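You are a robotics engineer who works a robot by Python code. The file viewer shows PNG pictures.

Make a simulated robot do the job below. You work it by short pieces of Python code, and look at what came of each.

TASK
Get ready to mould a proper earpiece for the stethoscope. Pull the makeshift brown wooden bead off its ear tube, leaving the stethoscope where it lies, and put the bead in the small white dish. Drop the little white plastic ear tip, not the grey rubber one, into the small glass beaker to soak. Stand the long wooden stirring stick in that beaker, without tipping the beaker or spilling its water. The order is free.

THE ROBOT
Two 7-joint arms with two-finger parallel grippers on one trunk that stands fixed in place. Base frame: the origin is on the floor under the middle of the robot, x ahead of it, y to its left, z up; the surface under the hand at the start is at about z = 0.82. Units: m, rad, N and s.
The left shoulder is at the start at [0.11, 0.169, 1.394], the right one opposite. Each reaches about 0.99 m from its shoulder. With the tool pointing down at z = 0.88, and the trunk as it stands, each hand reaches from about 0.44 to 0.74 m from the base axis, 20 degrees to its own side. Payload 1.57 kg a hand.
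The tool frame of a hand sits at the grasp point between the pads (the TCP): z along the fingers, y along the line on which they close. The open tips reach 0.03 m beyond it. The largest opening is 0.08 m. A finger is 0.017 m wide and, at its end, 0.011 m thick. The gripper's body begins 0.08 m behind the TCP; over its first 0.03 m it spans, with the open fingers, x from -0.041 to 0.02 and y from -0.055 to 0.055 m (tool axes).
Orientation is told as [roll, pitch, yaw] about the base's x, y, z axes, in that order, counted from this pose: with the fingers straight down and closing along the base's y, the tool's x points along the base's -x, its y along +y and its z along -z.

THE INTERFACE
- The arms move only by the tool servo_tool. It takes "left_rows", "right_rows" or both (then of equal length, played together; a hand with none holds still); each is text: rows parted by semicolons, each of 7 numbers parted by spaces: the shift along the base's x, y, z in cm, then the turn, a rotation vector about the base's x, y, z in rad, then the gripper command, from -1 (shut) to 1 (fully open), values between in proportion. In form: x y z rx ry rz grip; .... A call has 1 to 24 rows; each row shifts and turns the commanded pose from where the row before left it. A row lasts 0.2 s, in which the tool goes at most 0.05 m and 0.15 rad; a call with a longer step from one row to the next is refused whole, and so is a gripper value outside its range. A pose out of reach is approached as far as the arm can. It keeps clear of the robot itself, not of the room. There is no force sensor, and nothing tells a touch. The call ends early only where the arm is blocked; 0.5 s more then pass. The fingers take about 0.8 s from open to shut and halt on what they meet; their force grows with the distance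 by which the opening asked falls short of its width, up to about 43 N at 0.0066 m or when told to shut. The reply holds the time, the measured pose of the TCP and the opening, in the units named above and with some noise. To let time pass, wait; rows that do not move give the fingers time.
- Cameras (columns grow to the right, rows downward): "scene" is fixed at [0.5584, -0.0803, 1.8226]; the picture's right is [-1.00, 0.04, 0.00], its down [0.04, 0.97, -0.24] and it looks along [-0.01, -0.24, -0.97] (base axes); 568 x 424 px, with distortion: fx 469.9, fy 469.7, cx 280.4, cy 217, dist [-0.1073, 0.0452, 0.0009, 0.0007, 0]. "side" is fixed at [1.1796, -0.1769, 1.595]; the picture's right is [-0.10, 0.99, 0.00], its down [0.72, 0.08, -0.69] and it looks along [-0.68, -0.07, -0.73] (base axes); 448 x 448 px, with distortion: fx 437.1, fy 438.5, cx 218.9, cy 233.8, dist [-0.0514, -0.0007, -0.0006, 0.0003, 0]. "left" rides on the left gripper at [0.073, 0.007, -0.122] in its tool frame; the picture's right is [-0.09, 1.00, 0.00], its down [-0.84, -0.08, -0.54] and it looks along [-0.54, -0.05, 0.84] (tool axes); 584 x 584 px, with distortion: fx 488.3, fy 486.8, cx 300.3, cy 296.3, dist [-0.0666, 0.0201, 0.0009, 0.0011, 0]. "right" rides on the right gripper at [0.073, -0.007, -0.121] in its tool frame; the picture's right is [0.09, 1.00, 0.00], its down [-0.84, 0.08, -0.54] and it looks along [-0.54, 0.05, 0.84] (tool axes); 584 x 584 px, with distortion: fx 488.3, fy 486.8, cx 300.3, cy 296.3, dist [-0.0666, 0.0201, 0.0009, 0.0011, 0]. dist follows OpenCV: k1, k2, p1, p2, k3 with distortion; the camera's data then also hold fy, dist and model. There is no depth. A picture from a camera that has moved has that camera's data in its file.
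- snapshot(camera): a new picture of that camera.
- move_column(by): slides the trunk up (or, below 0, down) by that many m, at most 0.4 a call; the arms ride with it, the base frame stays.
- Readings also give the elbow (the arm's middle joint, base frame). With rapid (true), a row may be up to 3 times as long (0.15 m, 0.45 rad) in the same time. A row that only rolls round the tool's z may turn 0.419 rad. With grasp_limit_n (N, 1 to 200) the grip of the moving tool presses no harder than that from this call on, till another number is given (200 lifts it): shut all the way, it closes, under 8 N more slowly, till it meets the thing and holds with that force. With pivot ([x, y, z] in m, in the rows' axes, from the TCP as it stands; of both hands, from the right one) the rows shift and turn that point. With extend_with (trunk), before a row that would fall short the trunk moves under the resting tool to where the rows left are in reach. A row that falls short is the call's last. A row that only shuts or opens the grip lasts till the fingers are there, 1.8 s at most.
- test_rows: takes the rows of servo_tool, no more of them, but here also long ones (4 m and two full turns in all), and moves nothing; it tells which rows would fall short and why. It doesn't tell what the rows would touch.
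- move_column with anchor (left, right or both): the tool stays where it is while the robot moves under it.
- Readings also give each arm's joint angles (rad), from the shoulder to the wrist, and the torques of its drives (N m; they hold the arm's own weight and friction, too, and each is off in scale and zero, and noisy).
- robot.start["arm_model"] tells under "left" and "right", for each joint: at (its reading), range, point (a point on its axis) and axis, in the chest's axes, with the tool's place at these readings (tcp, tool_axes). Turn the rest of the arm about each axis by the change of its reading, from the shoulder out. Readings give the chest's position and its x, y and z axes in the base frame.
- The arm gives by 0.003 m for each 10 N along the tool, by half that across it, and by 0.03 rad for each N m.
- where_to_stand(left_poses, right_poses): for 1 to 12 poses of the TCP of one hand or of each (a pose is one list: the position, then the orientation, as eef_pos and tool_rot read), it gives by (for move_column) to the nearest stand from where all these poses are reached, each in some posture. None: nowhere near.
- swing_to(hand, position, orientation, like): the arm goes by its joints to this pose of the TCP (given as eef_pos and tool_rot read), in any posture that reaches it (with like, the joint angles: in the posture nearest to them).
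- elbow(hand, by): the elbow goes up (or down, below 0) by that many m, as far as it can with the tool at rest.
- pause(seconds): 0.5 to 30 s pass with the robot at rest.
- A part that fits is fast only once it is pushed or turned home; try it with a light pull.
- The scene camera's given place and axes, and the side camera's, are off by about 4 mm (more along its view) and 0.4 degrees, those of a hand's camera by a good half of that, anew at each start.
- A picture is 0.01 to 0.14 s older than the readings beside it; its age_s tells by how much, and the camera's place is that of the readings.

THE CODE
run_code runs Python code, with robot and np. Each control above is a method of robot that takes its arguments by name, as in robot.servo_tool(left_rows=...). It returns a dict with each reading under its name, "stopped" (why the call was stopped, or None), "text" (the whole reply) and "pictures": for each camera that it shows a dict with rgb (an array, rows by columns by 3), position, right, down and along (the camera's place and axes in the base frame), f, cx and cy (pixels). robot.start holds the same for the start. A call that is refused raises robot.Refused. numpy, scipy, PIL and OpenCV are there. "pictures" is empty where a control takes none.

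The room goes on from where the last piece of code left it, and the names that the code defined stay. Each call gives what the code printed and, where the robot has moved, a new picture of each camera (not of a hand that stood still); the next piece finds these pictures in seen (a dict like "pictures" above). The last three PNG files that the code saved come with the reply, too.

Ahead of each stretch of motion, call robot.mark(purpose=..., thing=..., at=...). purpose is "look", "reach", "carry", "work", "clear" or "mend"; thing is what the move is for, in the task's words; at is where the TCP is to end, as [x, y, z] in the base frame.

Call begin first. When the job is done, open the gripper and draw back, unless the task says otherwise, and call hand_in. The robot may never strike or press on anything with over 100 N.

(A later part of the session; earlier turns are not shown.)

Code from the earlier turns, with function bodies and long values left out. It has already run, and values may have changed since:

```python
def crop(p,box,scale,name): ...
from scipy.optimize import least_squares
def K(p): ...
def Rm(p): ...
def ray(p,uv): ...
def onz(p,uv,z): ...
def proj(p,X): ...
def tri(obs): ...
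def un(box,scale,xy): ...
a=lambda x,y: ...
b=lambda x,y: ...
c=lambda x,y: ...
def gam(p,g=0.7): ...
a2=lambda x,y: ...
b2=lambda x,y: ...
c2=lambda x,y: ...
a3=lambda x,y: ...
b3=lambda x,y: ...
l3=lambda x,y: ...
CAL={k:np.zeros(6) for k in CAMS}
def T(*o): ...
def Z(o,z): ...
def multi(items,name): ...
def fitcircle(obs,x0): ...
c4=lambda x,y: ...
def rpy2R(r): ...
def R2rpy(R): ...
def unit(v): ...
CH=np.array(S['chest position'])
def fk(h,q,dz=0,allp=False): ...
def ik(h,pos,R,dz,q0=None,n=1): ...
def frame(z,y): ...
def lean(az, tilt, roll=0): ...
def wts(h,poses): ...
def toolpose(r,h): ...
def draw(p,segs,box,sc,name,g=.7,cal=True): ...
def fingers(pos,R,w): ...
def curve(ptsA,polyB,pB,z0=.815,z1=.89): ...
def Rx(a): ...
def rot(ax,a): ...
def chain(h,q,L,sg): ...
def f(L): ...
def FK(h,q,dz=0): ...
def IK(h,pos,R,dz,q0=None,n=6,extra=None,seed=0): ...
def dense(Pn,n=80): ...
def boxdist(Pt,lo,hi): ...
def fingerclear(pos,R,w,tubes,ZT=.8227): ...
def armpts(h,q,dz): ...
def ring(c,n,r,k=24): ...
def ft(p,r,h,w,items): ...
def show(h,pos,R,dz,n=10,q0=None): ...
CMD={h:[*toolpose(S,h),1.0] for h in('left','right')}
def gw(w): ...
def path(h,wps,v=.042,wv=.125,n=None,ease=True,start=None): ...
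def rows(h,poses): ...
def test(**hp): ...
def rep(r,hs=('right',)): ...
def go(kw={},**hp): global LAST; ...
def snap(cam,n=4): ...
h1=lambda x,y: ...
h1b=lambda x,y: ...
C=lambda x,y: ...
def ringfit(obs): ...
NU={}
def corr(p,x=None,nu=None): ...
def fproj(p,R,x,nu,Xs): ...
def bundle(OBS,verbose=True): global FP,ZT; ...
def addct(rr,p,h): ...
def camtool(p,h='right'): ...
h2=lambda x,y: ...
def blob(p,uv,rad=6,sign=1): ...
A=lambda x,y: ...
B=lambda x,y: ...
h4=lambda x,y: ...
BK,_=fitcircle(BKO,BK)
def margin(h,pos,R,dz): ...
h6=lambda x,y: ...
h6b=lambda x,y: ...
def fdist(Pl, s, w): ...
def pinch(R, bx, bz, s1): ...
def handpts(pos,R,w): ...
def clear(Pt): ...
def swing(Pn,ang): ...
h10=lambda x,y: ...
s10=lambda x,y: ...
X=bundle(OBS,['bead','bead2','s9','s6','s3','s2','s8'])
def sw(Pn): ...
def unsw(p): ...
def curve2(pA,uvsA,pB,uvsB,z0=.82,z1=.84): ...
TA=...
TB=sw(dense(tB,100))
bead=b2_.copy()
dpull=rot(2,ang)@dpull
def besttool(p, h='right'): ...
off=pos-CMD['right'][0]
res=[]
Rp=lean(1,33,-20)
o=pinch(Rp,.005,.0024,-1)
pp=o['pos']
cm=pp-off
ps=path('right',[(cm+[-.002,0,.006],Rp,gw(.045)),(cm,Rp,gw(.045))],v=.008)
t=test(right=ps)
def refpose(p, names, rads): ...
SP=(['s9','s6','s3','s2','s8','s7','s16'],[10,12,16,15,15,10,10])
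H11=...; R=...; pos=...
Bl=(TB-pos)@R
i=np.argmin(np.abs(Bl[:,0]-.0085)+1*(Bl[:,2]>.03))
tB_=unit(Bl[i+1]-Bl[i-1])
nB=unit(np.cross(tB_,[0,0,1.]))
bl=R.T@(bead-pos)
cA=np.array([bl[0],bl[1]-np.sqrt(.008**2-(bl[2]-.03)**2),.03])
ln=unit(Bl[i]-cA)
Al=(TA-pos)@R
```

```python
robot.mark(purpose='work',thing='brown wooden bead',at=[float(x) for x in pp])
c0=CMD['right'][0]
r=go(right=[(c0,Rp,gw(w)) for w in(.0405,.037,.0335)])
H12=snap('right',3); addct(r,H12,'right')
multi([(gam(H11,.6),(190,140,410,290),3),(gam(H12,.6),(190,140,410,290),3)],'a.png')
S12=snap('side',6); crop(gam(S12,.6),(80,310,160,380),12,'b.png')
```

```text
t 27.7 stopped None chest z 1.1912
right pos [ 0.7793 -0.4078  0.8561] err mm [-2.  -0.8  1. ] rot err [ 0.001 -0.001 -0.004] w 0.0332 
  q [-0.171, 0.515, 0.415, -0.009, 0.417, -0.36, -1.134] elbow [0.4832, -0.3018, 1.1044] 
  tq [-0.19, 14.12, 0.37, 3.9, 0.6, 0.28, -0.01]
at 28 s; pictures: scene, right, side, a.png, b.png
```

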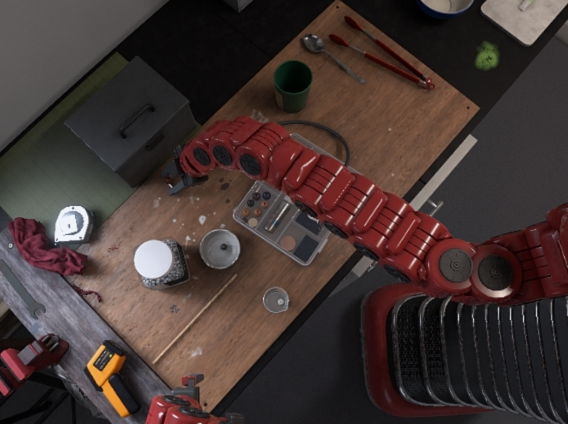

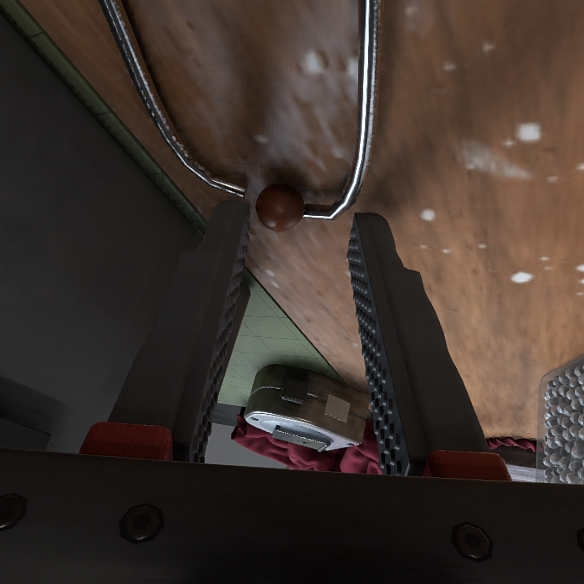

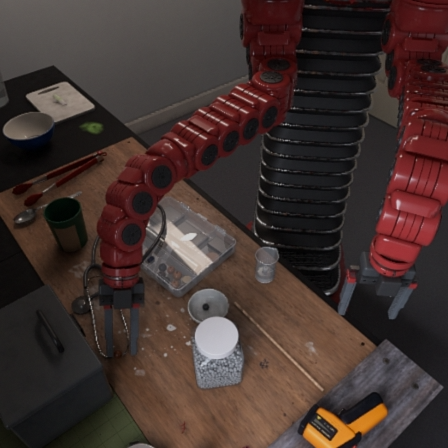

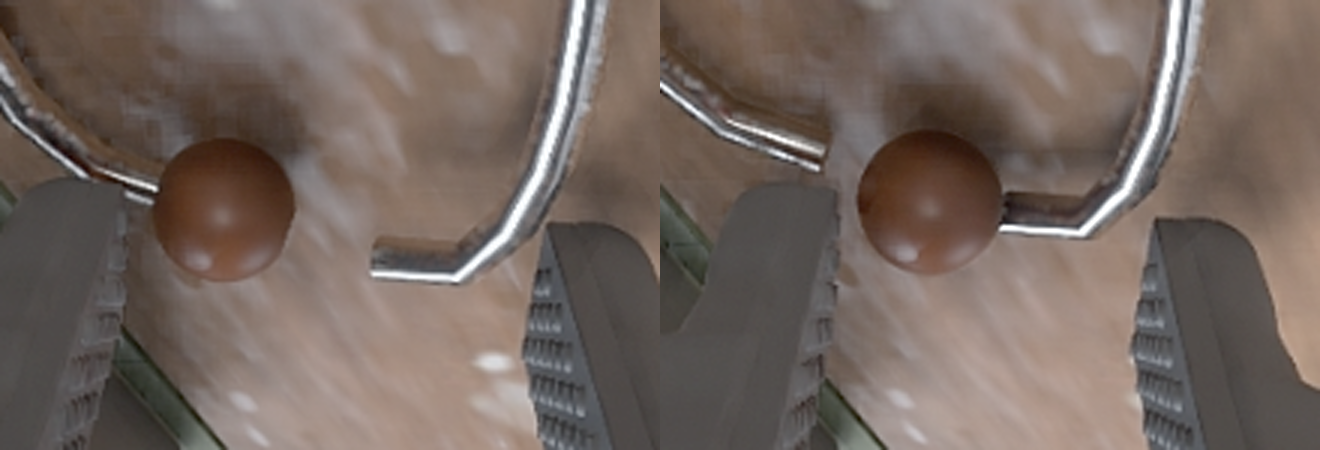

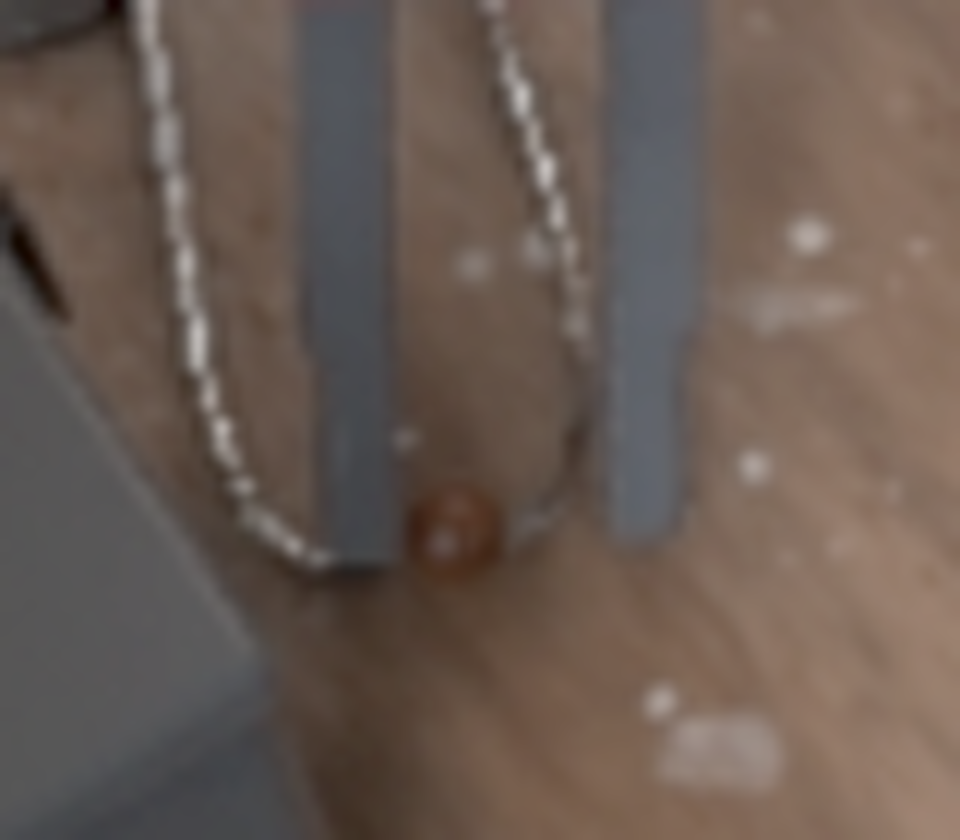

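```python
refpose(H12,*SP)
h12=lambda x,y:(H12,un((190,140),3,(x-660,y))); s12=lambda x,y:(S12,un((80,310),12,(x,y)))
print(T(h12(931,202),s12(455,532))); bead=Z(h12(931,202),.8278); print(bead)
zt_=.8225
TA=dense([Z((H12,(112,10)),.826),Z((H12,(140,80)),.8245),Z((H12,(168,130)),.8235),Z(h12(665,75),.823),Z(h12(730,127),zt_),Z(h12(825,152),zt_)],100)
TB=dense([Z((H12,(370,20)),.826),Z((H12,(367,100)),.8245),Z(h12(1165,90),.8235),Z(h12(1137,175),.823),Z(h12(1088,217),zt_),Z(h12(1002,212),zt_)],100)
print(TA[[0,60,-1]],TB[[0,60,-1]]); TU=np.vstack([TA,TB])
draw(S12,[TA,TB,(ring(bead,bead-S12['position'],.008),(255,255,0))],(80,310,160,380),12,'b.png',g=.6)
for az,tilt in [(-20,28),(-30,28),(-40,30),(-48,33),(-55,38)]:
    best=[]
    for roll in range(-20,51,5):
        R=lean(az,tilt,roll)
        for bx in np.arange(-.002,.0051,.001):
            for m in np.arange(0.002,.007,.0005):
                pos=bead-R@[bx,0,.03-m]
                z,d=fingerclear(pos,R,.022,TU,ZT); z2,d2=fingerclear(pos,R,.014,TU,ZT)
                if z>.0004 and min(d,d2)>.0008: best.append((round(min(m,.0085-abs(bx))*1000,1),roll,round(bx*1000),round(m*1000,1),round(z*1000,1),round(min(d,d2)*1000,1)))
    R=lean(az,tilt); print(az,tilt,[tuple(map(float,t)) for t in sorted(best,reverse=True)[:3]],round(margin('right',bead-R[:,2]*.026,R,-.12)))
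```

```text
ref ['s9', 's6', 's2', 's8'] [ 0.001  -0.0002 -0.0017  0.0001  0.0003 -0.0002] [-5.9  1.5 -0.  -0.2  0.2 -0.1  1.  -0.4]
(array([ 0.7933, -0.4158,  0.8264]), [array([-0.2, -0. ]), array([ 0., -0.])])
[ 0.7913 -0.4161  0.8278]
[[ 0.7489 -0.4752  0.826 ]
 [ 0.7896 -0.4536  0.8233]
 [ 0.7982 -0.4283  0.8225]] [[ 0.7206 -0.4224  0.826 ]
 [ 0.7666 -0.4013  0.8234]
 [ 0.7948 -0.4073  0.8225]]
-20 28 [(2.5, 25.0, 5.0, 2.5, 0.9, 1.1), (2.0, 30.0, 5.0, 2.0, 0.7, 1.9), (2.0, 25.0, 5.0, 2.0, 1.3, 1.5)] 24
-30 28 [(3.5, 20.0, 5.0, 3.5, 0.6, 0.9), (3.0, 25.0, 5.0, 3.0, 0.4, 1.6), (3.0, 20.0, 5.0, 3.0, 1.1, 1.0)] 22
-40 30 [(3.5, 15.0, 5.0, 4.0, 0.7, 1.5), (3.5, 15.0, 5.0, 3.5, 1.1, 1.5), (3.5, 10.0, 5.0, 5.0, 0.5, 0.9)] 22
-48 33 [(4.0, 10.0, 4.0, 4.0, 0.7, 1.0), (3.5, 15.0, 5.0, 4.0, 0.4, 2.6), (3.5, 15.0, 5.0, 3.5, 0.8, 2.6)] 22
-55 38 [(4.5, 5.0, 4.0, 5.0, 0.5, 1.2), (4.5, 5.0, 4.0, 4.5, 0.9, 1.2), (4.0, 5.0, 4.0, 4.0, 1.3, 1.2)] 22
at 28 s; pictures: b.png
```

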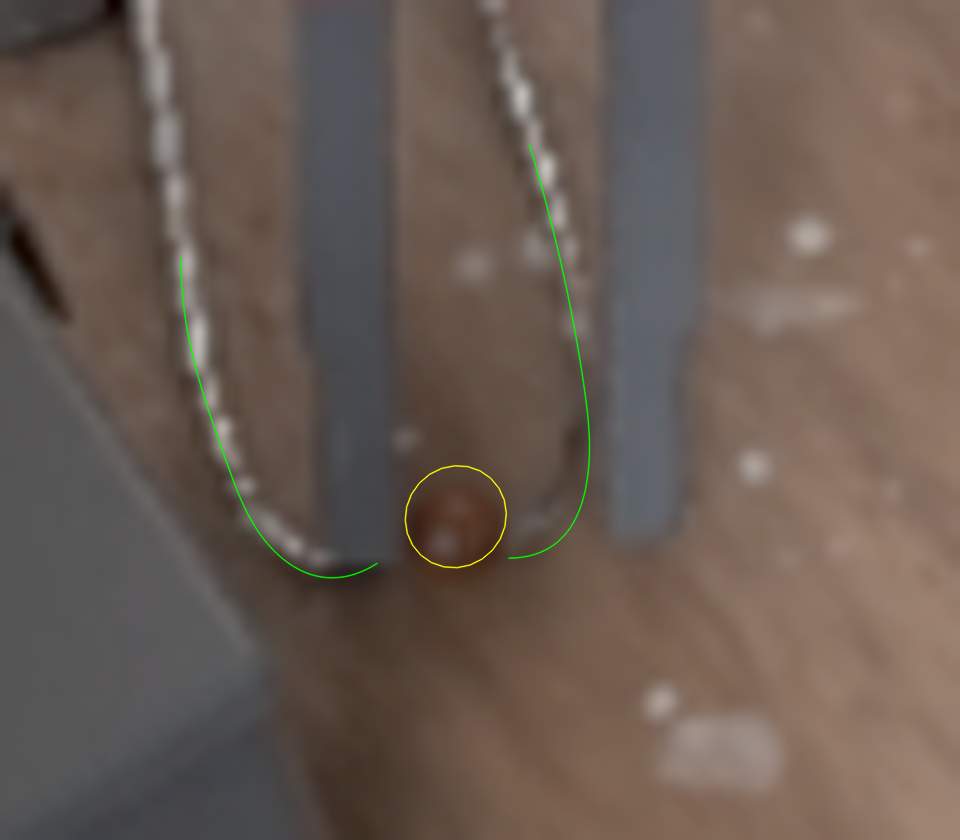

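```python
bead=np.array([.793,-.4159,.8279]); Rg=lean(-52,36,8); pg=bead-Rg@[.004,0,.0257]
off=np.array([-.0028,-.0008,.001]); c0=CMD['right'][0]; hv=pg-Rg[:,2]*.012+[0,0,.008]-off
ps=path('right',[(c0+[-.004,0,.016],lean(-2,33,-18),gw(.0335)),(hv+[0,0,.004],lean(-35,35,0),gw(.0235)),(hv,Rg,gw(.0235))],v=.01)
ps=[(p_,R_,gw(.0335) if k<4 else gw(.0235)) for k,(p_,R_,_) in enumerate(ps)]
print(len(ps),np.min([clear(handpts(p_+off,R_,(g_+1)*.04)) for p_,R_,g_ in ps],0)); t=test(right=ps); print(t)
if t.startswith('every'):
    robot.mark(purpose='reach',thing='brown wooden bead',at=[float(x) for x in pg])
    r=go(right=ps)
    H13=snap('right'); addct(r,H13,'right'); refpose(H13,['s9','s6','s7','s8'],[10,17,11,14])
    draw(H13,[TA,TB,(ring(bead,bead-H13['position'],.008),(255,255,0))],(170,80,430,290),4,'a.png',g=.6)
    S13=snap('side',6); crop(gam(S13,.6),(80,310,160,380),12,'b.png')
```

```text
14 [0.02  0.034 0.155 0.047 0.006]
every row is in reach
t 31.1 stopped None chest z 1.1913
right pos [ 0.7813 -0.4015  0.8691] err mm [-2.4 -1.   1.4] rot err [-0.001  0.001 -0.   ] w 0.0229 
  q [-0.291, 0.468, 0.321, 0.063, -0.257, -0.387, 0.773] elbow [0.5032, -0.2117, 1.0832] 
  tq [0.06, 15.28, 1.47, 3.82, -0.49, 0.4, 0.03]
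ref ['s9', 's6', 's7', 's8'] [ 0.0004 -0.0006  0.0003  0.0003  0.0001  0.0005] [ 0.2  0.1  0.1  0.2 -0.3  0.1  0.  -1.2]
at 31 s; pictures: scene, right, side, a.png, b.png
```

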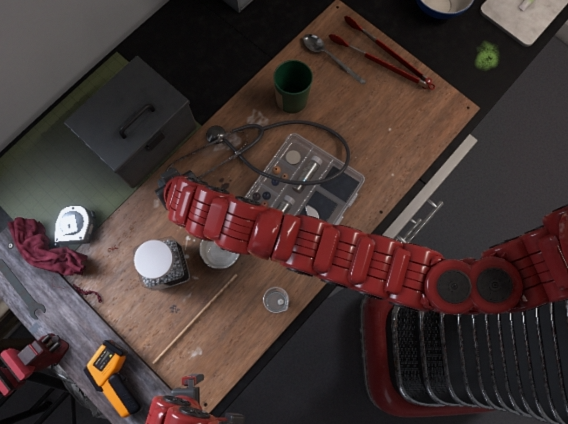

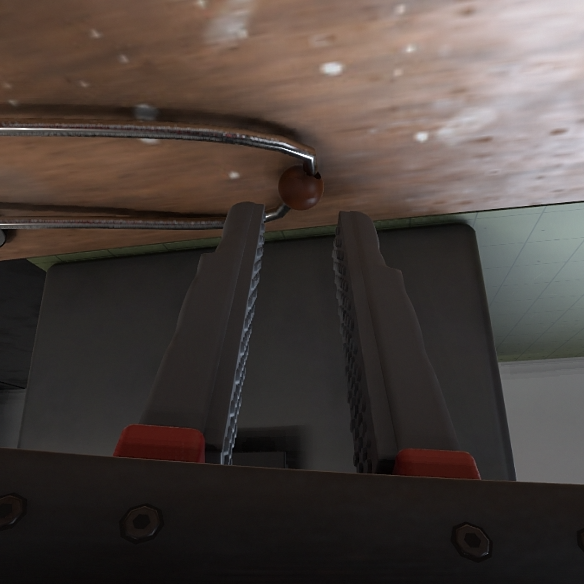

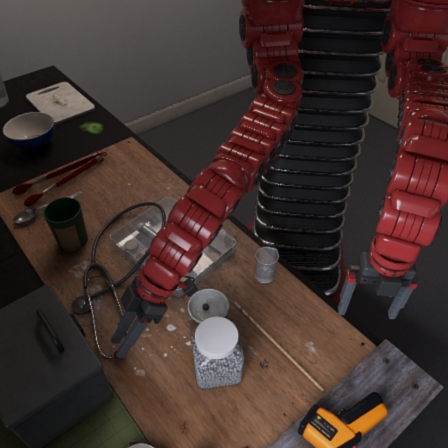

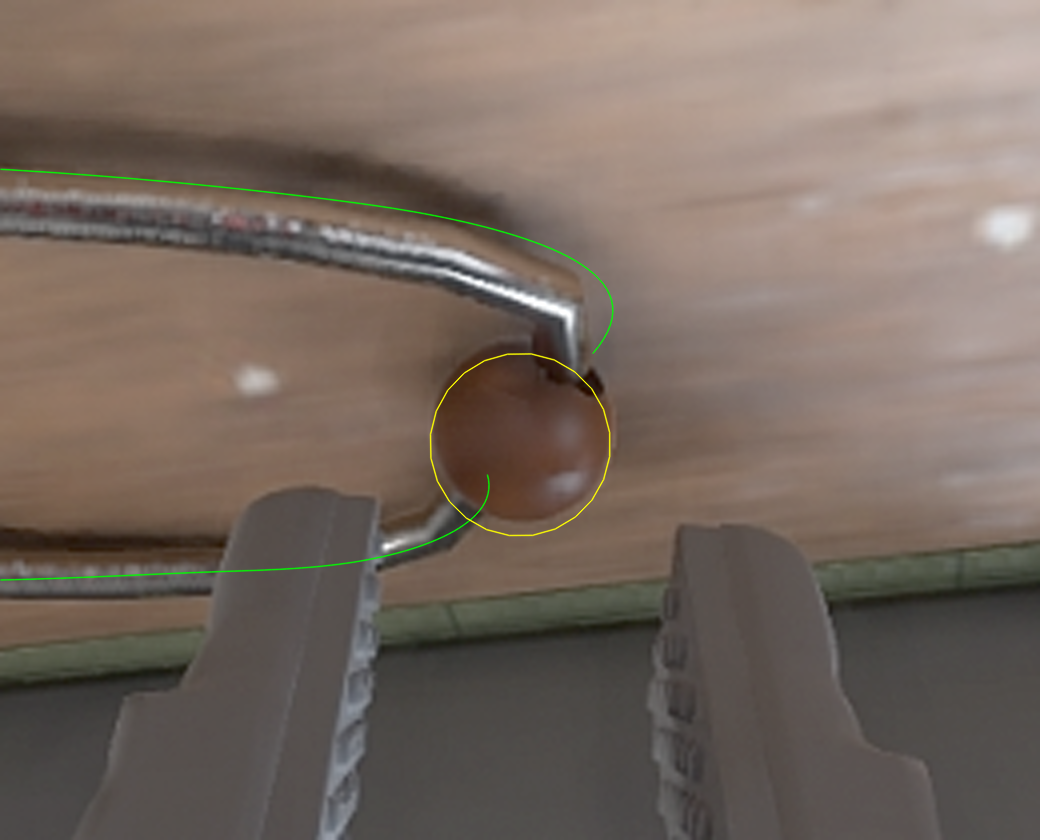

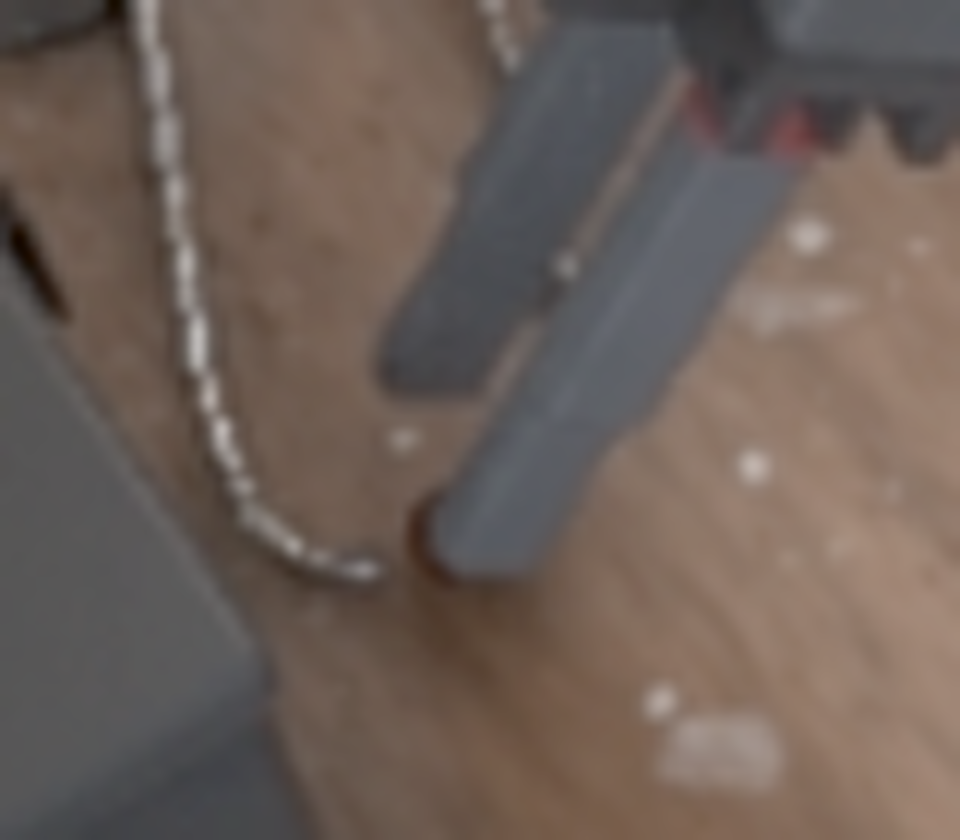

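```python
h13=lambda x,y:(H13,un((170,80),4,(x,y)))
refpose(H12,['s6','s2','s8','s3'],[12,15,15,16])
bt=T(h12(931,202),s12(455,532),h13(524,429)); print(bt, Z(h13(524,429),.8277))
bead=np.r_[((bt[0]+Z(h13(524,429),.8277))/2)[:2],.8277]
tB=curve2(corr(H12),[(367,100),h12(1165,90)[1],h12(1137,175)[1],h12(1088,217)[1],h12(1002,212)[1]],corr(H13),[h13(*u)[1] for u in[(-300,200),(0,203),(250,222),(440,255),(560,312),(563,372)]])
TB=dense(tB,60); TU=np.vstack([TA+[-.001,0,.001],TB])
pg=bead-Rg@[.004,0,.0258]; print(np.round(np.array(fingerclear(pg,Rg,.023,TU,ZT)+fingerclear(pg,Rg,.0145,TU,ZT))*1000,1))
pos,R=besttool(H13); off=pos-CMD['right'][0]; print(off)
cm=pg-off; g=CMD['right'][2]
ps=path('right',[(cm-Rg[:,2]*.005+[0,0,.002],Rg,g),(cm,Rg,g)],v=.008)
t=test(right=ps); print(len(ps),t)
if t.startswith('every'):
    r=go(right=ps)
    H14=snap('right',2); addct(r,H14,'right'); refpose(H14,['s9','s6','s7'],[10,19,12]); pos,R=besttool(H14); print('bead in tool',R.T@(bead-pos))
    draw(H14,[TB,(ring(bead,bead-H14['position'],.008),(255,255,0))],(200,130,400,300),4,'a.png',g=.6)
```

```text
ref ['s6', 's2', 's8'] [ 0.0011 -0.0004 -0.0013  0.0001  0.0004  0.0005] [-0.3  0.1  0.2  0.3  0.2 -0.4]
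(array([ 0.7933, -0.4157,  0.8262]), [array([-0.4,  0.1]), array([0.1, 0. ]), array([-0.3,  0. ])]) [ 0.792  -0.4139  0.8277]
[ 0.7365 -0.4135  0.8286] 0.22
[ 0.7603 -0.4034  0.827 ] 0.0
[ 0.7736 -0.3996  0.8266] 0.17
[ 0.7839 -0.4004  0.8262] 0.06
[ 0.7919 -0.4078  0.8244] 0.08
[0.5 6.9 0.9 3. ]
[-0.0037  0.      0.0019]
4 every row is in reach
t 32.7 stopped None chest z 1.1913
right pos [ 0.7853 -0.4062  0.8507] err mm [-3.3 -0.4  1.7] rot err [ 0.002  0.002 -0.003] w 0.0227 
  q [-0.208, 0.476, 0.269, 0.035, -0.304, -0.358, 0.82] elbow [0.511, -0.2192, 1.0764] 
  tq [0.69, 15.6, 1.25, 3.44, -0.62, 0.4, 0.01]
ref ['s9', 's6', 's7'] [-0.0002 -0.0005 -0.0002  0.     -0.     -0.0002] [ 0.3  0.4 -0.1 -0.6 -0.2  0.1]
bead in tool [0.0043 0.0003 0.0242]
at 33 s; pictures: scene, right, side, a.png
```

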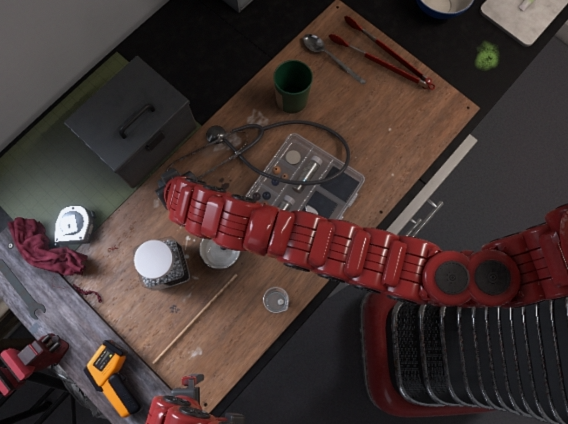

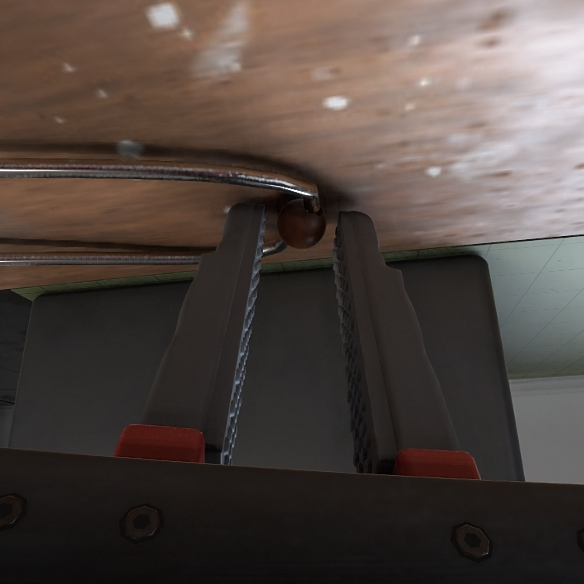

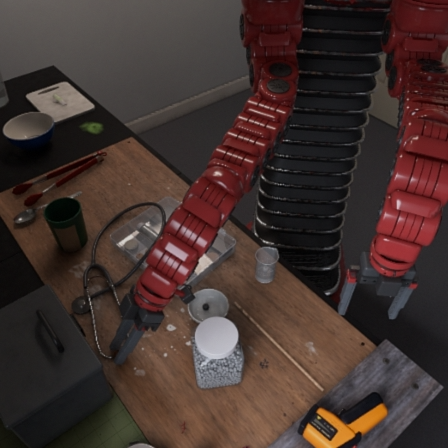

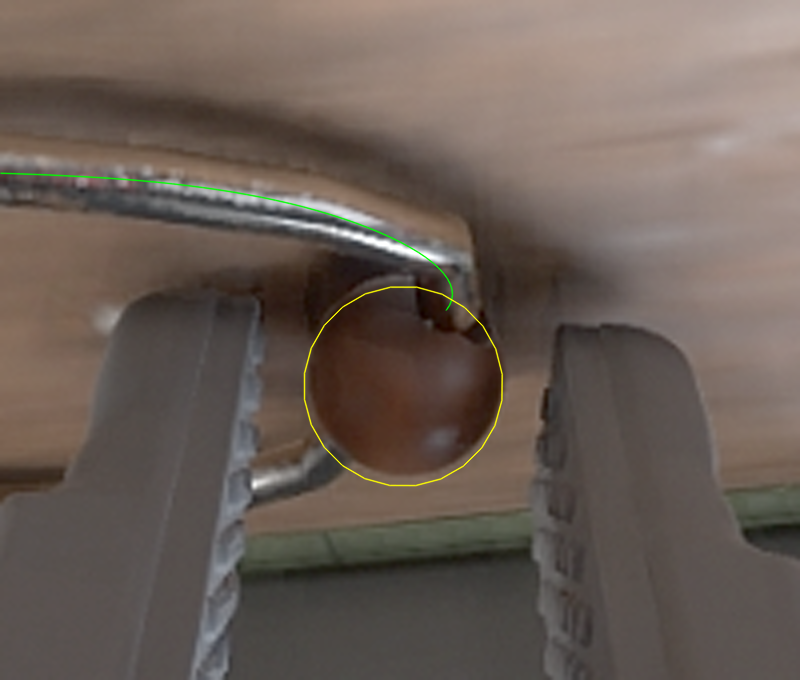

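```python
c0=CMD['right'][0]
r=go({'grasp_limit_n':15},right=[(c0,Rg,-1.)])
if .012<r['right_grip_width']<.018:
    heldb=np.array([.0045,0,.0255]); Rd=lean(44.5,0); pd=np.array([.6843,-.2474,.8385])-Rd@heldb
    robot.mark(purpose='carry',thing='brown wooden bead',at=[float(x) for x in pd])
    r=go(right=[(c0+[0,-.0015,.003],Rg,-1.),(c0+[-.001,-.001,.012],Rg,-1.),(c0+[-.004,.002,.026],Rg,-1.)])
    H15=snap('right',2); addct(r,H15,'right'); crop(gam(H15,.6),(170,80,430,290),4,'a.png')
    c1=CMD['right'][0]; off=np.array([-.002,0,.0018])
    ps=path('right',[(np.array([.735,-.345,.905]),lean(-15,20,4),-1.),(np.array([.693,-.262,.905]),lean(35,3),-1.),(pd-off+[0,0,.022],Rd,-1.)],v=.035)
    print(len(ps),np.min([clear(handpts(p_+off,R_,.015)) for p_,R_,g_ in ps],0)); print(test(right=ps+[(pd-off,Rd,-1.)]))
```

```text
t 33.9 stopped None chest z 1.1913
right pos [ 0.7851 -0.4064  0.8507] err mm [-3.5 -0.6  1.7] rot err [-0.001  0.004 -0.003] w 0.0153 
  q [-0.202, 0.478, 0.264, 0.035, -0.309, -0.36, 0.822] elbow [0.5123, -0.2247, 1.0762] 
  tq [0.55, 14.25, 1.12, 2.3, -0.49, -0.09, -0.03]
t 35.2 stopped None chest z 1.1912
right pos [ 0.7821 -0.406   0.8777] err mm [-2.5 -2.2  2.7] rot err [ 0.002  0.004 -0.002] w 0.0153 
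  q [-0.283, 0.476, 0.321, 0.059, -0.264, -0.389, 0.756] elbow [0.5111, -0.2146, 1.0872] 
  tq [0.3, 15.41, 0.87, 4.2, -0.63, 0.51, 0.06]
17 [0.037 0.027 0.107 0.004 0.03 ]
every row is in reach
at 35 s; pictures: scene, right, side, a.png
```

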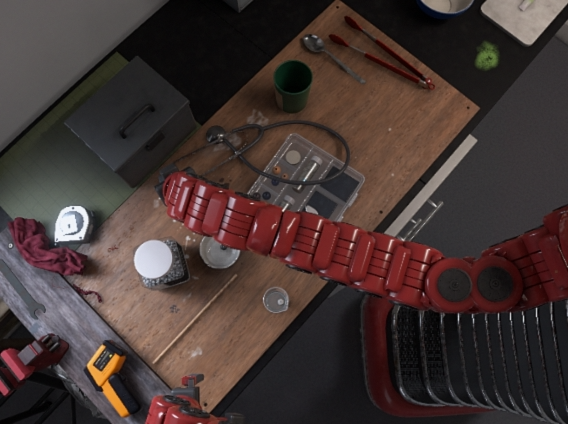

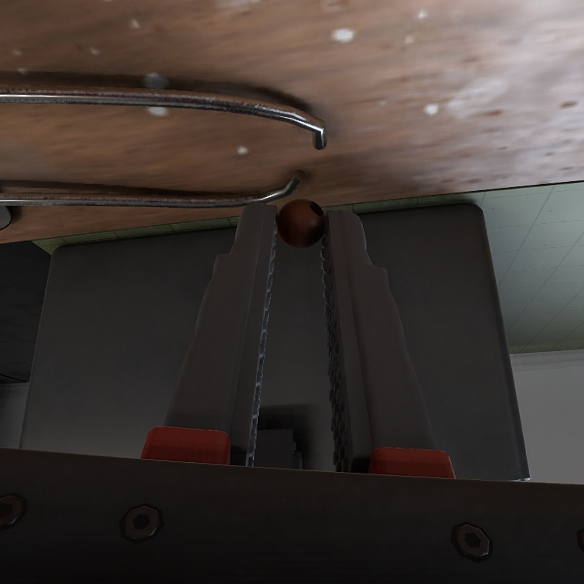

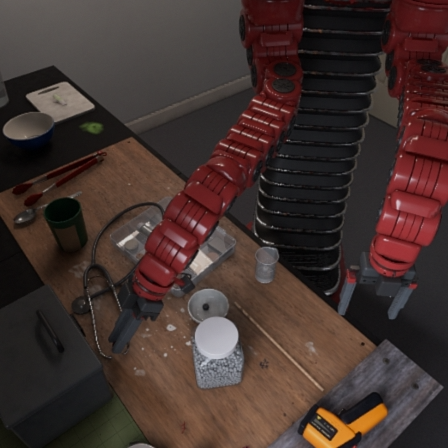

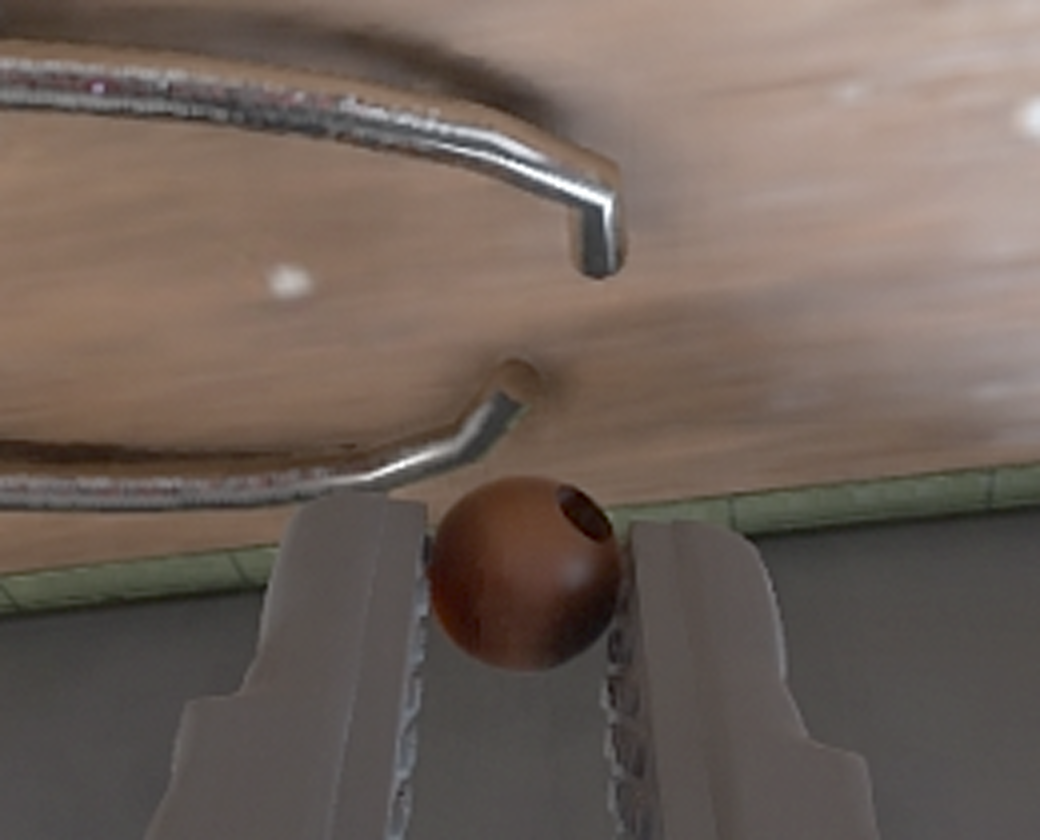

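```python
ps=path('right',[(np.array([.735,-.345,.905]),lean(-15,20,4),-1.),(np.array([.691,-.256,.905]),lean(40,1),-1.),(pd-off+[0,0,.022],Rd,-1.)],v=.035,ease='in')
ps+=[(pd-off+[0,0,z],Rd,-1.) for z in(.011,.004,.001)]
t=test(right=ps); print(len(ps),t)
if t.startswith('every'):
    r=go(right=ps)
    H16=snap('right',2); addct(r,H16,'right'); pos,R=camtool(H16); print('bead at',pos+R@heldb,'grey',X['greytip'])
    crop(gam(H16,.9),(170,100,430,330),4,'a.png')
```

```text
20 every row is in reach
t 39.7 stopped None chest z 1.1812
right pos [ 0.687  -0.2445  0.8647] err mm [-2.5 -0.3  1.5] rot err [ 0.005  0.001 -0.003] w 0.0153 
  q [-0.531, 0.555, 0.445, 0.021, -0.072, -0.571, -1.141] elbow [0.5008, -0.1748, 1.1382] 
  tq [0.29, 12.96, -0.51, 3.64, 0.05, 0.02, 0.04]
bead at [ 0.6829 -0.2468  0.8383] grey [ 0.6721 -0.2594  0.8383]
at 40 s; pictures: scene, right, side, a.png
```

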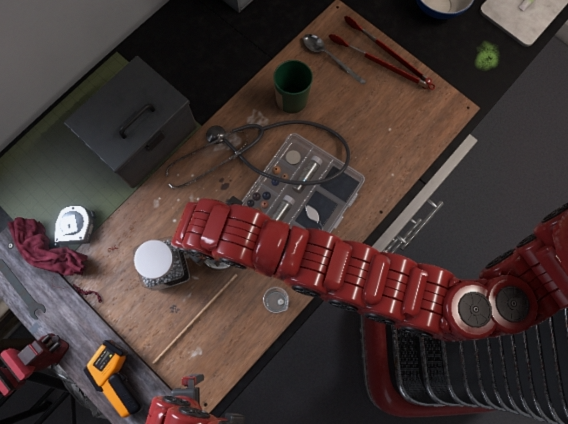

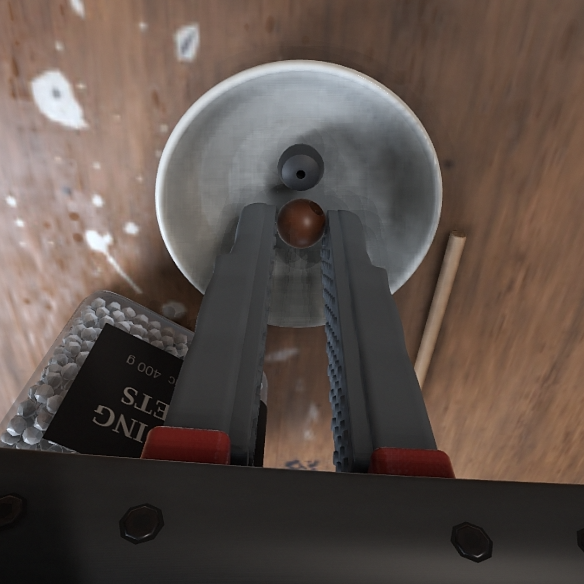

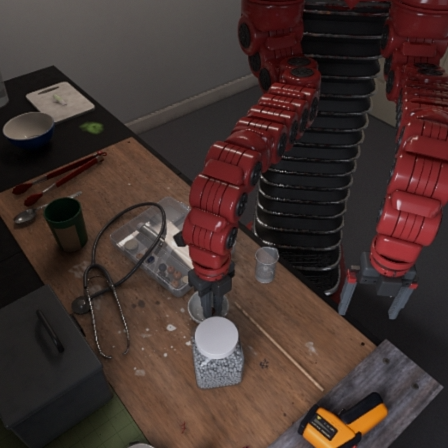

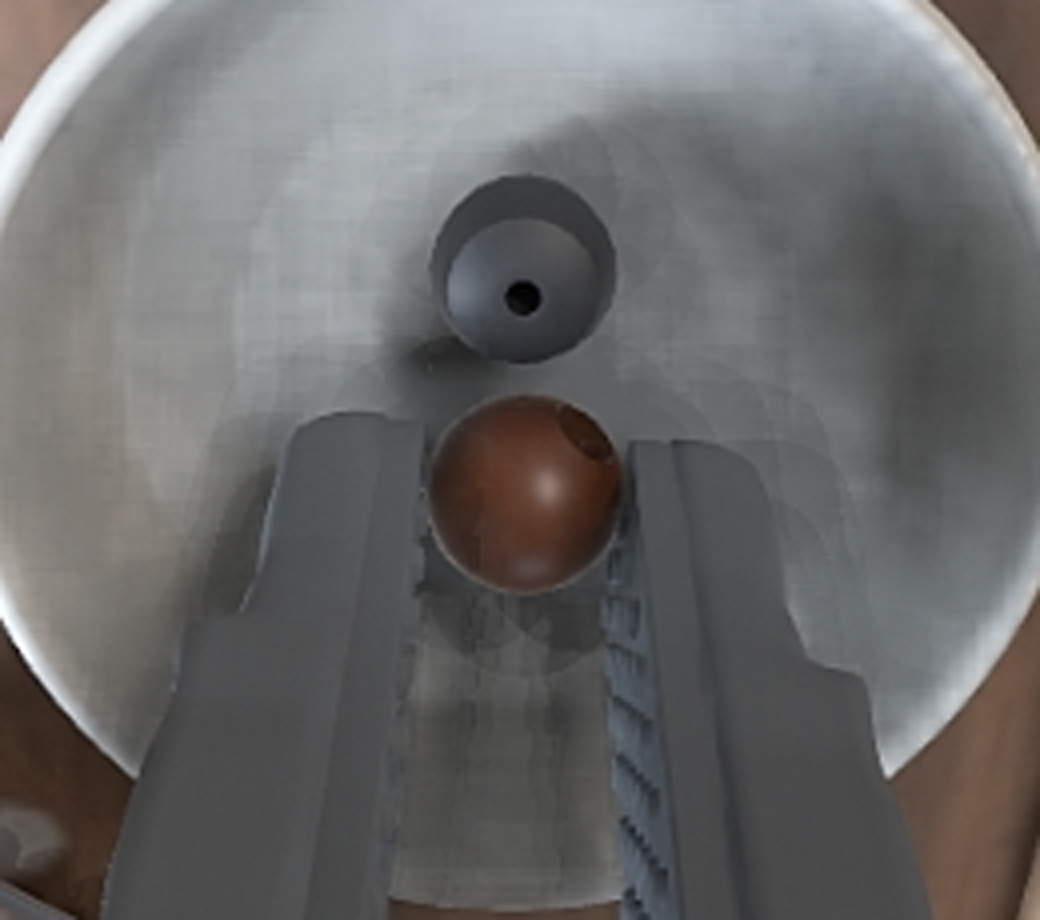

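```python
sA_,sB_=X['stickA'].copy(),X['stickB'].copy(); sA_[2]=sB_[2]=ZT+.003; su=unit(sB_-sA_); saz=np.degrees(np.arctan2(su[1],su[0])); print(saz)
DZ=r['chest position'][2]-CH[2]; print('dz',DZ)
def stickgrasp(s,tilt):
    R=lean(saz,tilt); tip=sA_+su*s; tip[2]=ZT+.0008+.0085*abs(np.sin(np.radians(tilt))); pos=tip-R[:,2]*.03
    return pos,R,R.T@(sA_-pos),R.T@su
for s_,tl in((.10,0),(.11,0),(.11,3),(.12,4)):
    pos,R,ft_,ud=stickgrasp(s_,tl); print(s_,tl,round(margin('right',pos,R,DZ),1),clear(handpts(pos,R,.02)))
pos,R,ft_,ud=stickgrasp(.105,0)
def stickpose(foot,az,ln,ft_=ft_,tl=0):
    R=lean(az,90+tl-ln); return np.array(foot)-R@ft_,R
q0=np.array([-0.36,0.55,0.6,-0.17,0.67,-0.62,-2.51])
for dz in(0,.05,.1):
  for az in(80,90,100):
    e=np.array([np.cos(np.radians(az)),np.sin(np.radians(az)),0]); c_=np.r_[BK[:2],0]
    print(dz,az,show('right',*stickpose(c_+e*.012+[0,0,.90],az,20),dz,n=1,q0=q0),show('right',*stickpose(c_-e*.012+[0,0,.826],az,20),dz,n=1,q0=q0),show('right',*stickpose(c_-e*.014+[0,0,.826],az,25),dz,n=1,q0=q0))
```

```text
45.049393157877205
dz -0.12640000000000007
0.1 0 18.4 [0.249 0.011 0.086 0.068 0.001]
0.11 0 13.7 [0.252 0.01  0.092 0.078 0.001]
0.11 3 20.6 [0.251 0.011 0.087 0.077 0.001]
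0.12 4 18.2 [0.253 0.01  0.088 0.086 0.001]
0 80 (17.3, [-0.23, 0.65, 0.63, -0.25, 0.49, -0.55, -2.47]) (0.0, [-0.3, 0.55, 0.63, -0.21, 0.71, -0.58, -2.57]) (0.0, [-0.25, 0.61, 0.63, -0.26, 0.52, -0.5, -2.57])
0 90 (0.0, [-0.3, 0.64, 0.63, -0.22, 0.43, -0.59, -2.46]) (0.0, [-0.23, 0.5, 0.51, -0.15, 0.83, -0.65, -2.51]) (0.0, [-0.34, 0.53, 0.57, -0.16, 0.7, -0.62, -2.51])
0 100 (0.0, [-0.28, 0.58, 0.52, -0.15, 0.6, -0.68, -2.45]) (0.0, [-0.01, 0.47, 0.32, -0.1, 0.87, -0.68, -2.44]) (0.0, [-0.21, 0.49, 0.44, -0.1, 0.79, -0.67, -2.46])
0.05 80 (0.0, [-0.22, 0.63, 0.62, -0.27, 0.53, -0.51, -2.57]) (0.0, [-0.24, 0.48, 0.52, -0.19, 0.95, -0.59, -2.6]) (0.0, [-0.32, 0.51, 0.57, -0.2, 0.83, -0.55, -2.6])
0.05 90 (0.0, [-0.34, 0.55, 0.58, -0.17, 0.7, -0.63, -2.5]) (0.0, [-0.1, 0.44, 0.39, -0.12, 1.0, -0.64, -2.5]) (0.0, [-0.23, 0.47, 0.46, -0.14, 0.89, -0.61, -2.53])
0.05 100 (0.0, [-0.18, 0.52, 0.43, -0.14, 0.75, -0.67, -2.49]) (0.0, [0.27, 0.39, 0.13, -0.01, 0.99, -0.67, -2.3]) (0.0, [-0.05, 0.43, 0.31, -0.07, 0.92, -0.66, -2.43])
0.1 80 (0.0, [-0.33, 0.52, 0.59, -0.21, 0.84, -0.57, -2.6]) (0.0, [-0.11, 0.41, 0.39, -0.15, 1.15, -0.59, -2.58]) (0.0, [-0.15, 0.45, 0.42, -0.19, 1.02, -0.54, -2.63])
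0.1 90 (0.0, [-0.24, 0.48, 0.48, -0.16, 0.9, -0.62, -2.54]) (0.0, [0.14, 0.36, 0.22, -0.03, 1.13, -0.63, -2.37]) (0.0, [-0.07, 0.4, 0.33, -0.09, 1.05, -0.6, -2.48])
0.1 100 (0.0, [-0.1, 0.45, 0.34, -0.09, 0.94, -0.67, -2.45]) (15.0, [0.41, 0.36, 0.04, 0.0, 0.95, -0.63, -2.3]) (3.9, [0.38, 0.37, 0.04, 0.0, 0.91, -0.62, -2.29])
at 40 s; pictures: none, as the robot has not moved
```

```python
c0=CMD['right'][0]
robot.mark(purpose='clear',thing='brown wooden bead',at=[float(x) for x in c0+[0,0,.04]])
r=go(right=[(c0+[.0004,0,-.0015],Rd,-1.),(c0+[.0004,0,-.0015],Rd,gw(.021))])
pS,RS,ft_,ud=stickgrasp(.105,0); off=np.array([-.002,0,.0015]); c0=CMD['right'][0]; g=gw(.021)
ps=path('right',[(c0+[0,0,.032],Rd,g),(np.array([.696,-.19,.905]),RS,g),(pS-off+[0,0,.025],RS,g)],v=.032)
print(len(ps),[clear(handpts(p_+off,R_,.021)).tolist() for p_,R_,g_ in ps]); t=test(right=ps+[(pS-off,RS,g)]); print(t)
if t.startswith('every'):
    robot.mark(purpose='reach',thing='wooden stirring stick',at=[float(x) for x in pS])
    r=go(right=ps)
    H17=snap('right',3); addct(r,H17,'right')
    draw(H17,[np.linspace(sA_,sB_,30)],(100,0,500,480),2,'a.png',g=.9)
```

```text
t 40.6 stopped None chest z 1.1812
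right pos [ 0.6873 -0.2458  0.8622] err mm [-2.6 -1.6  0.5] rot err [ 0.005  0.003 -0.003] w 0.0211 
  q [-0.529, 0.555, 0.445, 0.019, -0.07, -0.571, -1.141] elbow [0.5027, -0.1738, 1.1388] 
  tq [0.47, 13.4, -1.02, 3.55, 0.02, 0.03, 0.06]
7 [[0.182, 0.019, 0.102, 0.0, 0.029], [0.19, 0.031, 0.101, 0.018, 0.051], [0.209, 0.024, 0.088, 0.024, 0.056], [0.226, 0.026, 0.083, 0.03, 0.056], [0.239, 0.032, 0.089, 0.048, 0.045], [0.247, 0.024, 0.1, 0.066, 0.032], [0.251, 0.019, 0.104, 0.074, 0.026]]
every row is in reach
t 42.4 stopped None chest z 1.1812
right pos [ 0.717  -0.1283  0.8752] err mm [-5.2 -2.2  1.2] rot err [-0.     0.004  0.002] w 0.0211 
  q [-0.454, 0.565, 0.26, 0.007, -0.063, -0.569, -0.86] elbow [0.5224, -0.1149, 1.1516] 
  tq [0.1, 15.85, -0.8, 3.66, 0.08, -0.1, -0.03]
at 42 s; pictures: scene, right, side, a.png
```

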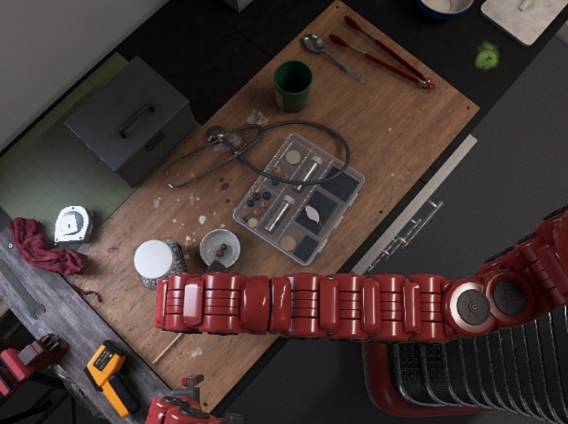

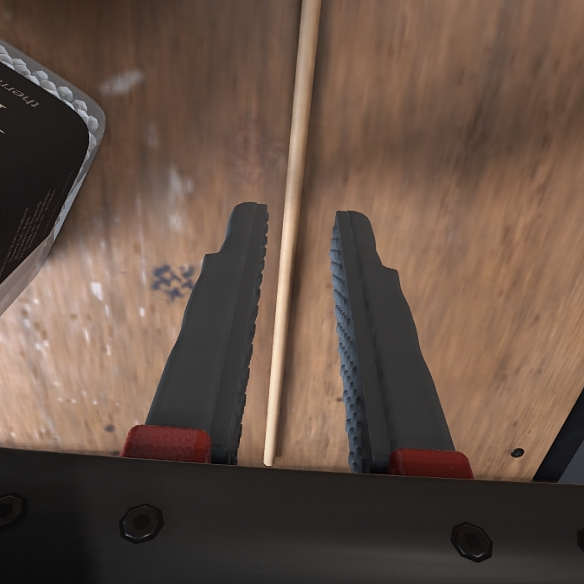

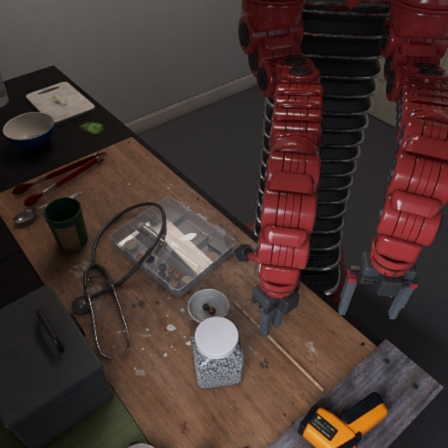

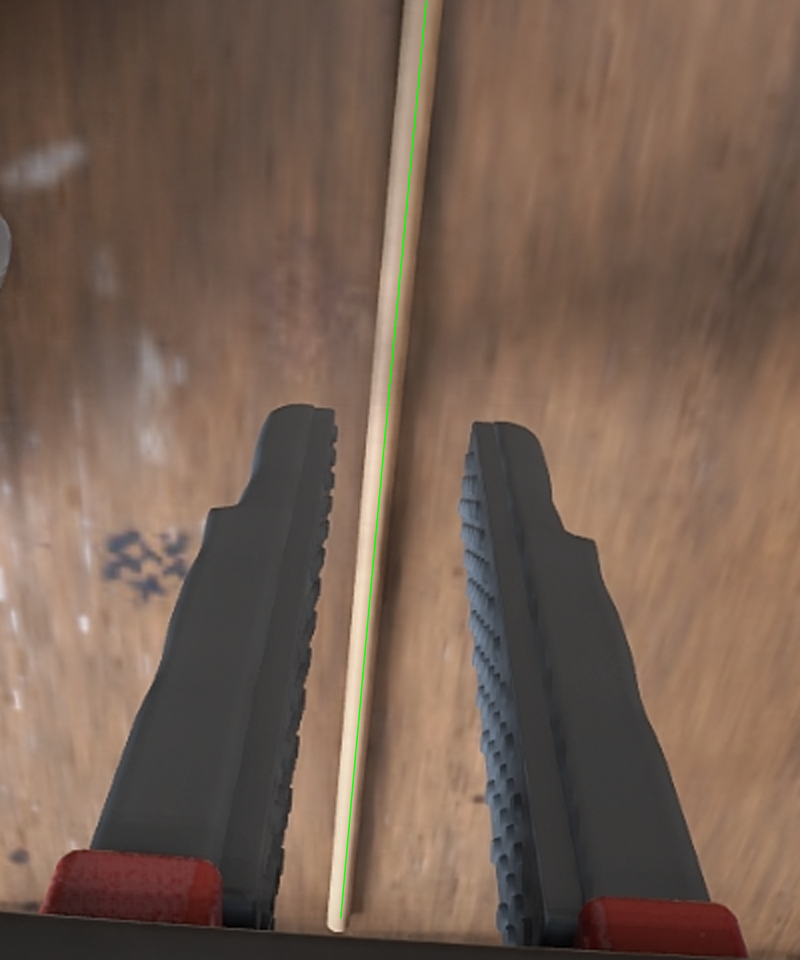

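```python
refpose(H17,['hole'],[9]) if False else None
pos,R=camtool(H17); cur=(pos+np.array(r['right_eef_pos']))/2; off=cur-CMD['right'][0]; print(pos,off)
g_=H17['rgb'].astype(float).mean(2)
sp=[Z((H17,u),ZT+.003) for u in((311,0),(293.3,200),(270,455))]; print([RS.T@(x-pos) for x in sp])
lat=np.mean([(RS.T@(x-pos))[1] for x in sp[:2]])
tgt=cur+RS[:,1]*lat+su*.002; tgt[2]=ZT+.0004+.03; cm=tgt-off; print(tgt,pS)
ps=path('right',[(cm+[0,0,.006],RS,g),(cm,RS,g)],v=.01)
t=test(right=ps); print(len(ps),t)
if t.startswith('every'):
    r=go(right=ps)
    H18=snap('right',2); addct(r,H18,'right'); print(camtool(H18)[0])
    draw(H18,[np.linspace(sA_,sB_,30)],(200,130,400,330),4,'a.png',g=.9)
```

```text
[ 0.718  -0.1258  0.8756] [-0.0047 -0.0009  0.0014]
[array([ 0.0676, -0.0023,  0.0529]), array([ 0.0016, -0.0019,  0.0529]), array([-0.1435, -0.0018,  0.0529])]
[ 0.7204 -0.1271  0.8501] [ 0.7202 -0.1261  0.8505]
4 every row is in reach
t 43.7 stopped None chest z 1.1814
right pos [ 0.7203 -0.1292  0.85  ] err mm [-4.8 -3.   1.4] rot err [0.001 0.002 0.002] w 0.0211 
  q [-0.398, 0.552, 0.227, 0.002, -0.035, -0.55, -0.845] elbow [0.525, -0.1185, 1.1329] 
  tq [0.35, 11.13, -0.77, -0.04, 0.18, -0.37, 0.02]
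[ 0.7211 -0.1281  0.8492]
at 44 s; pictures: scene, right, side, a.png
```

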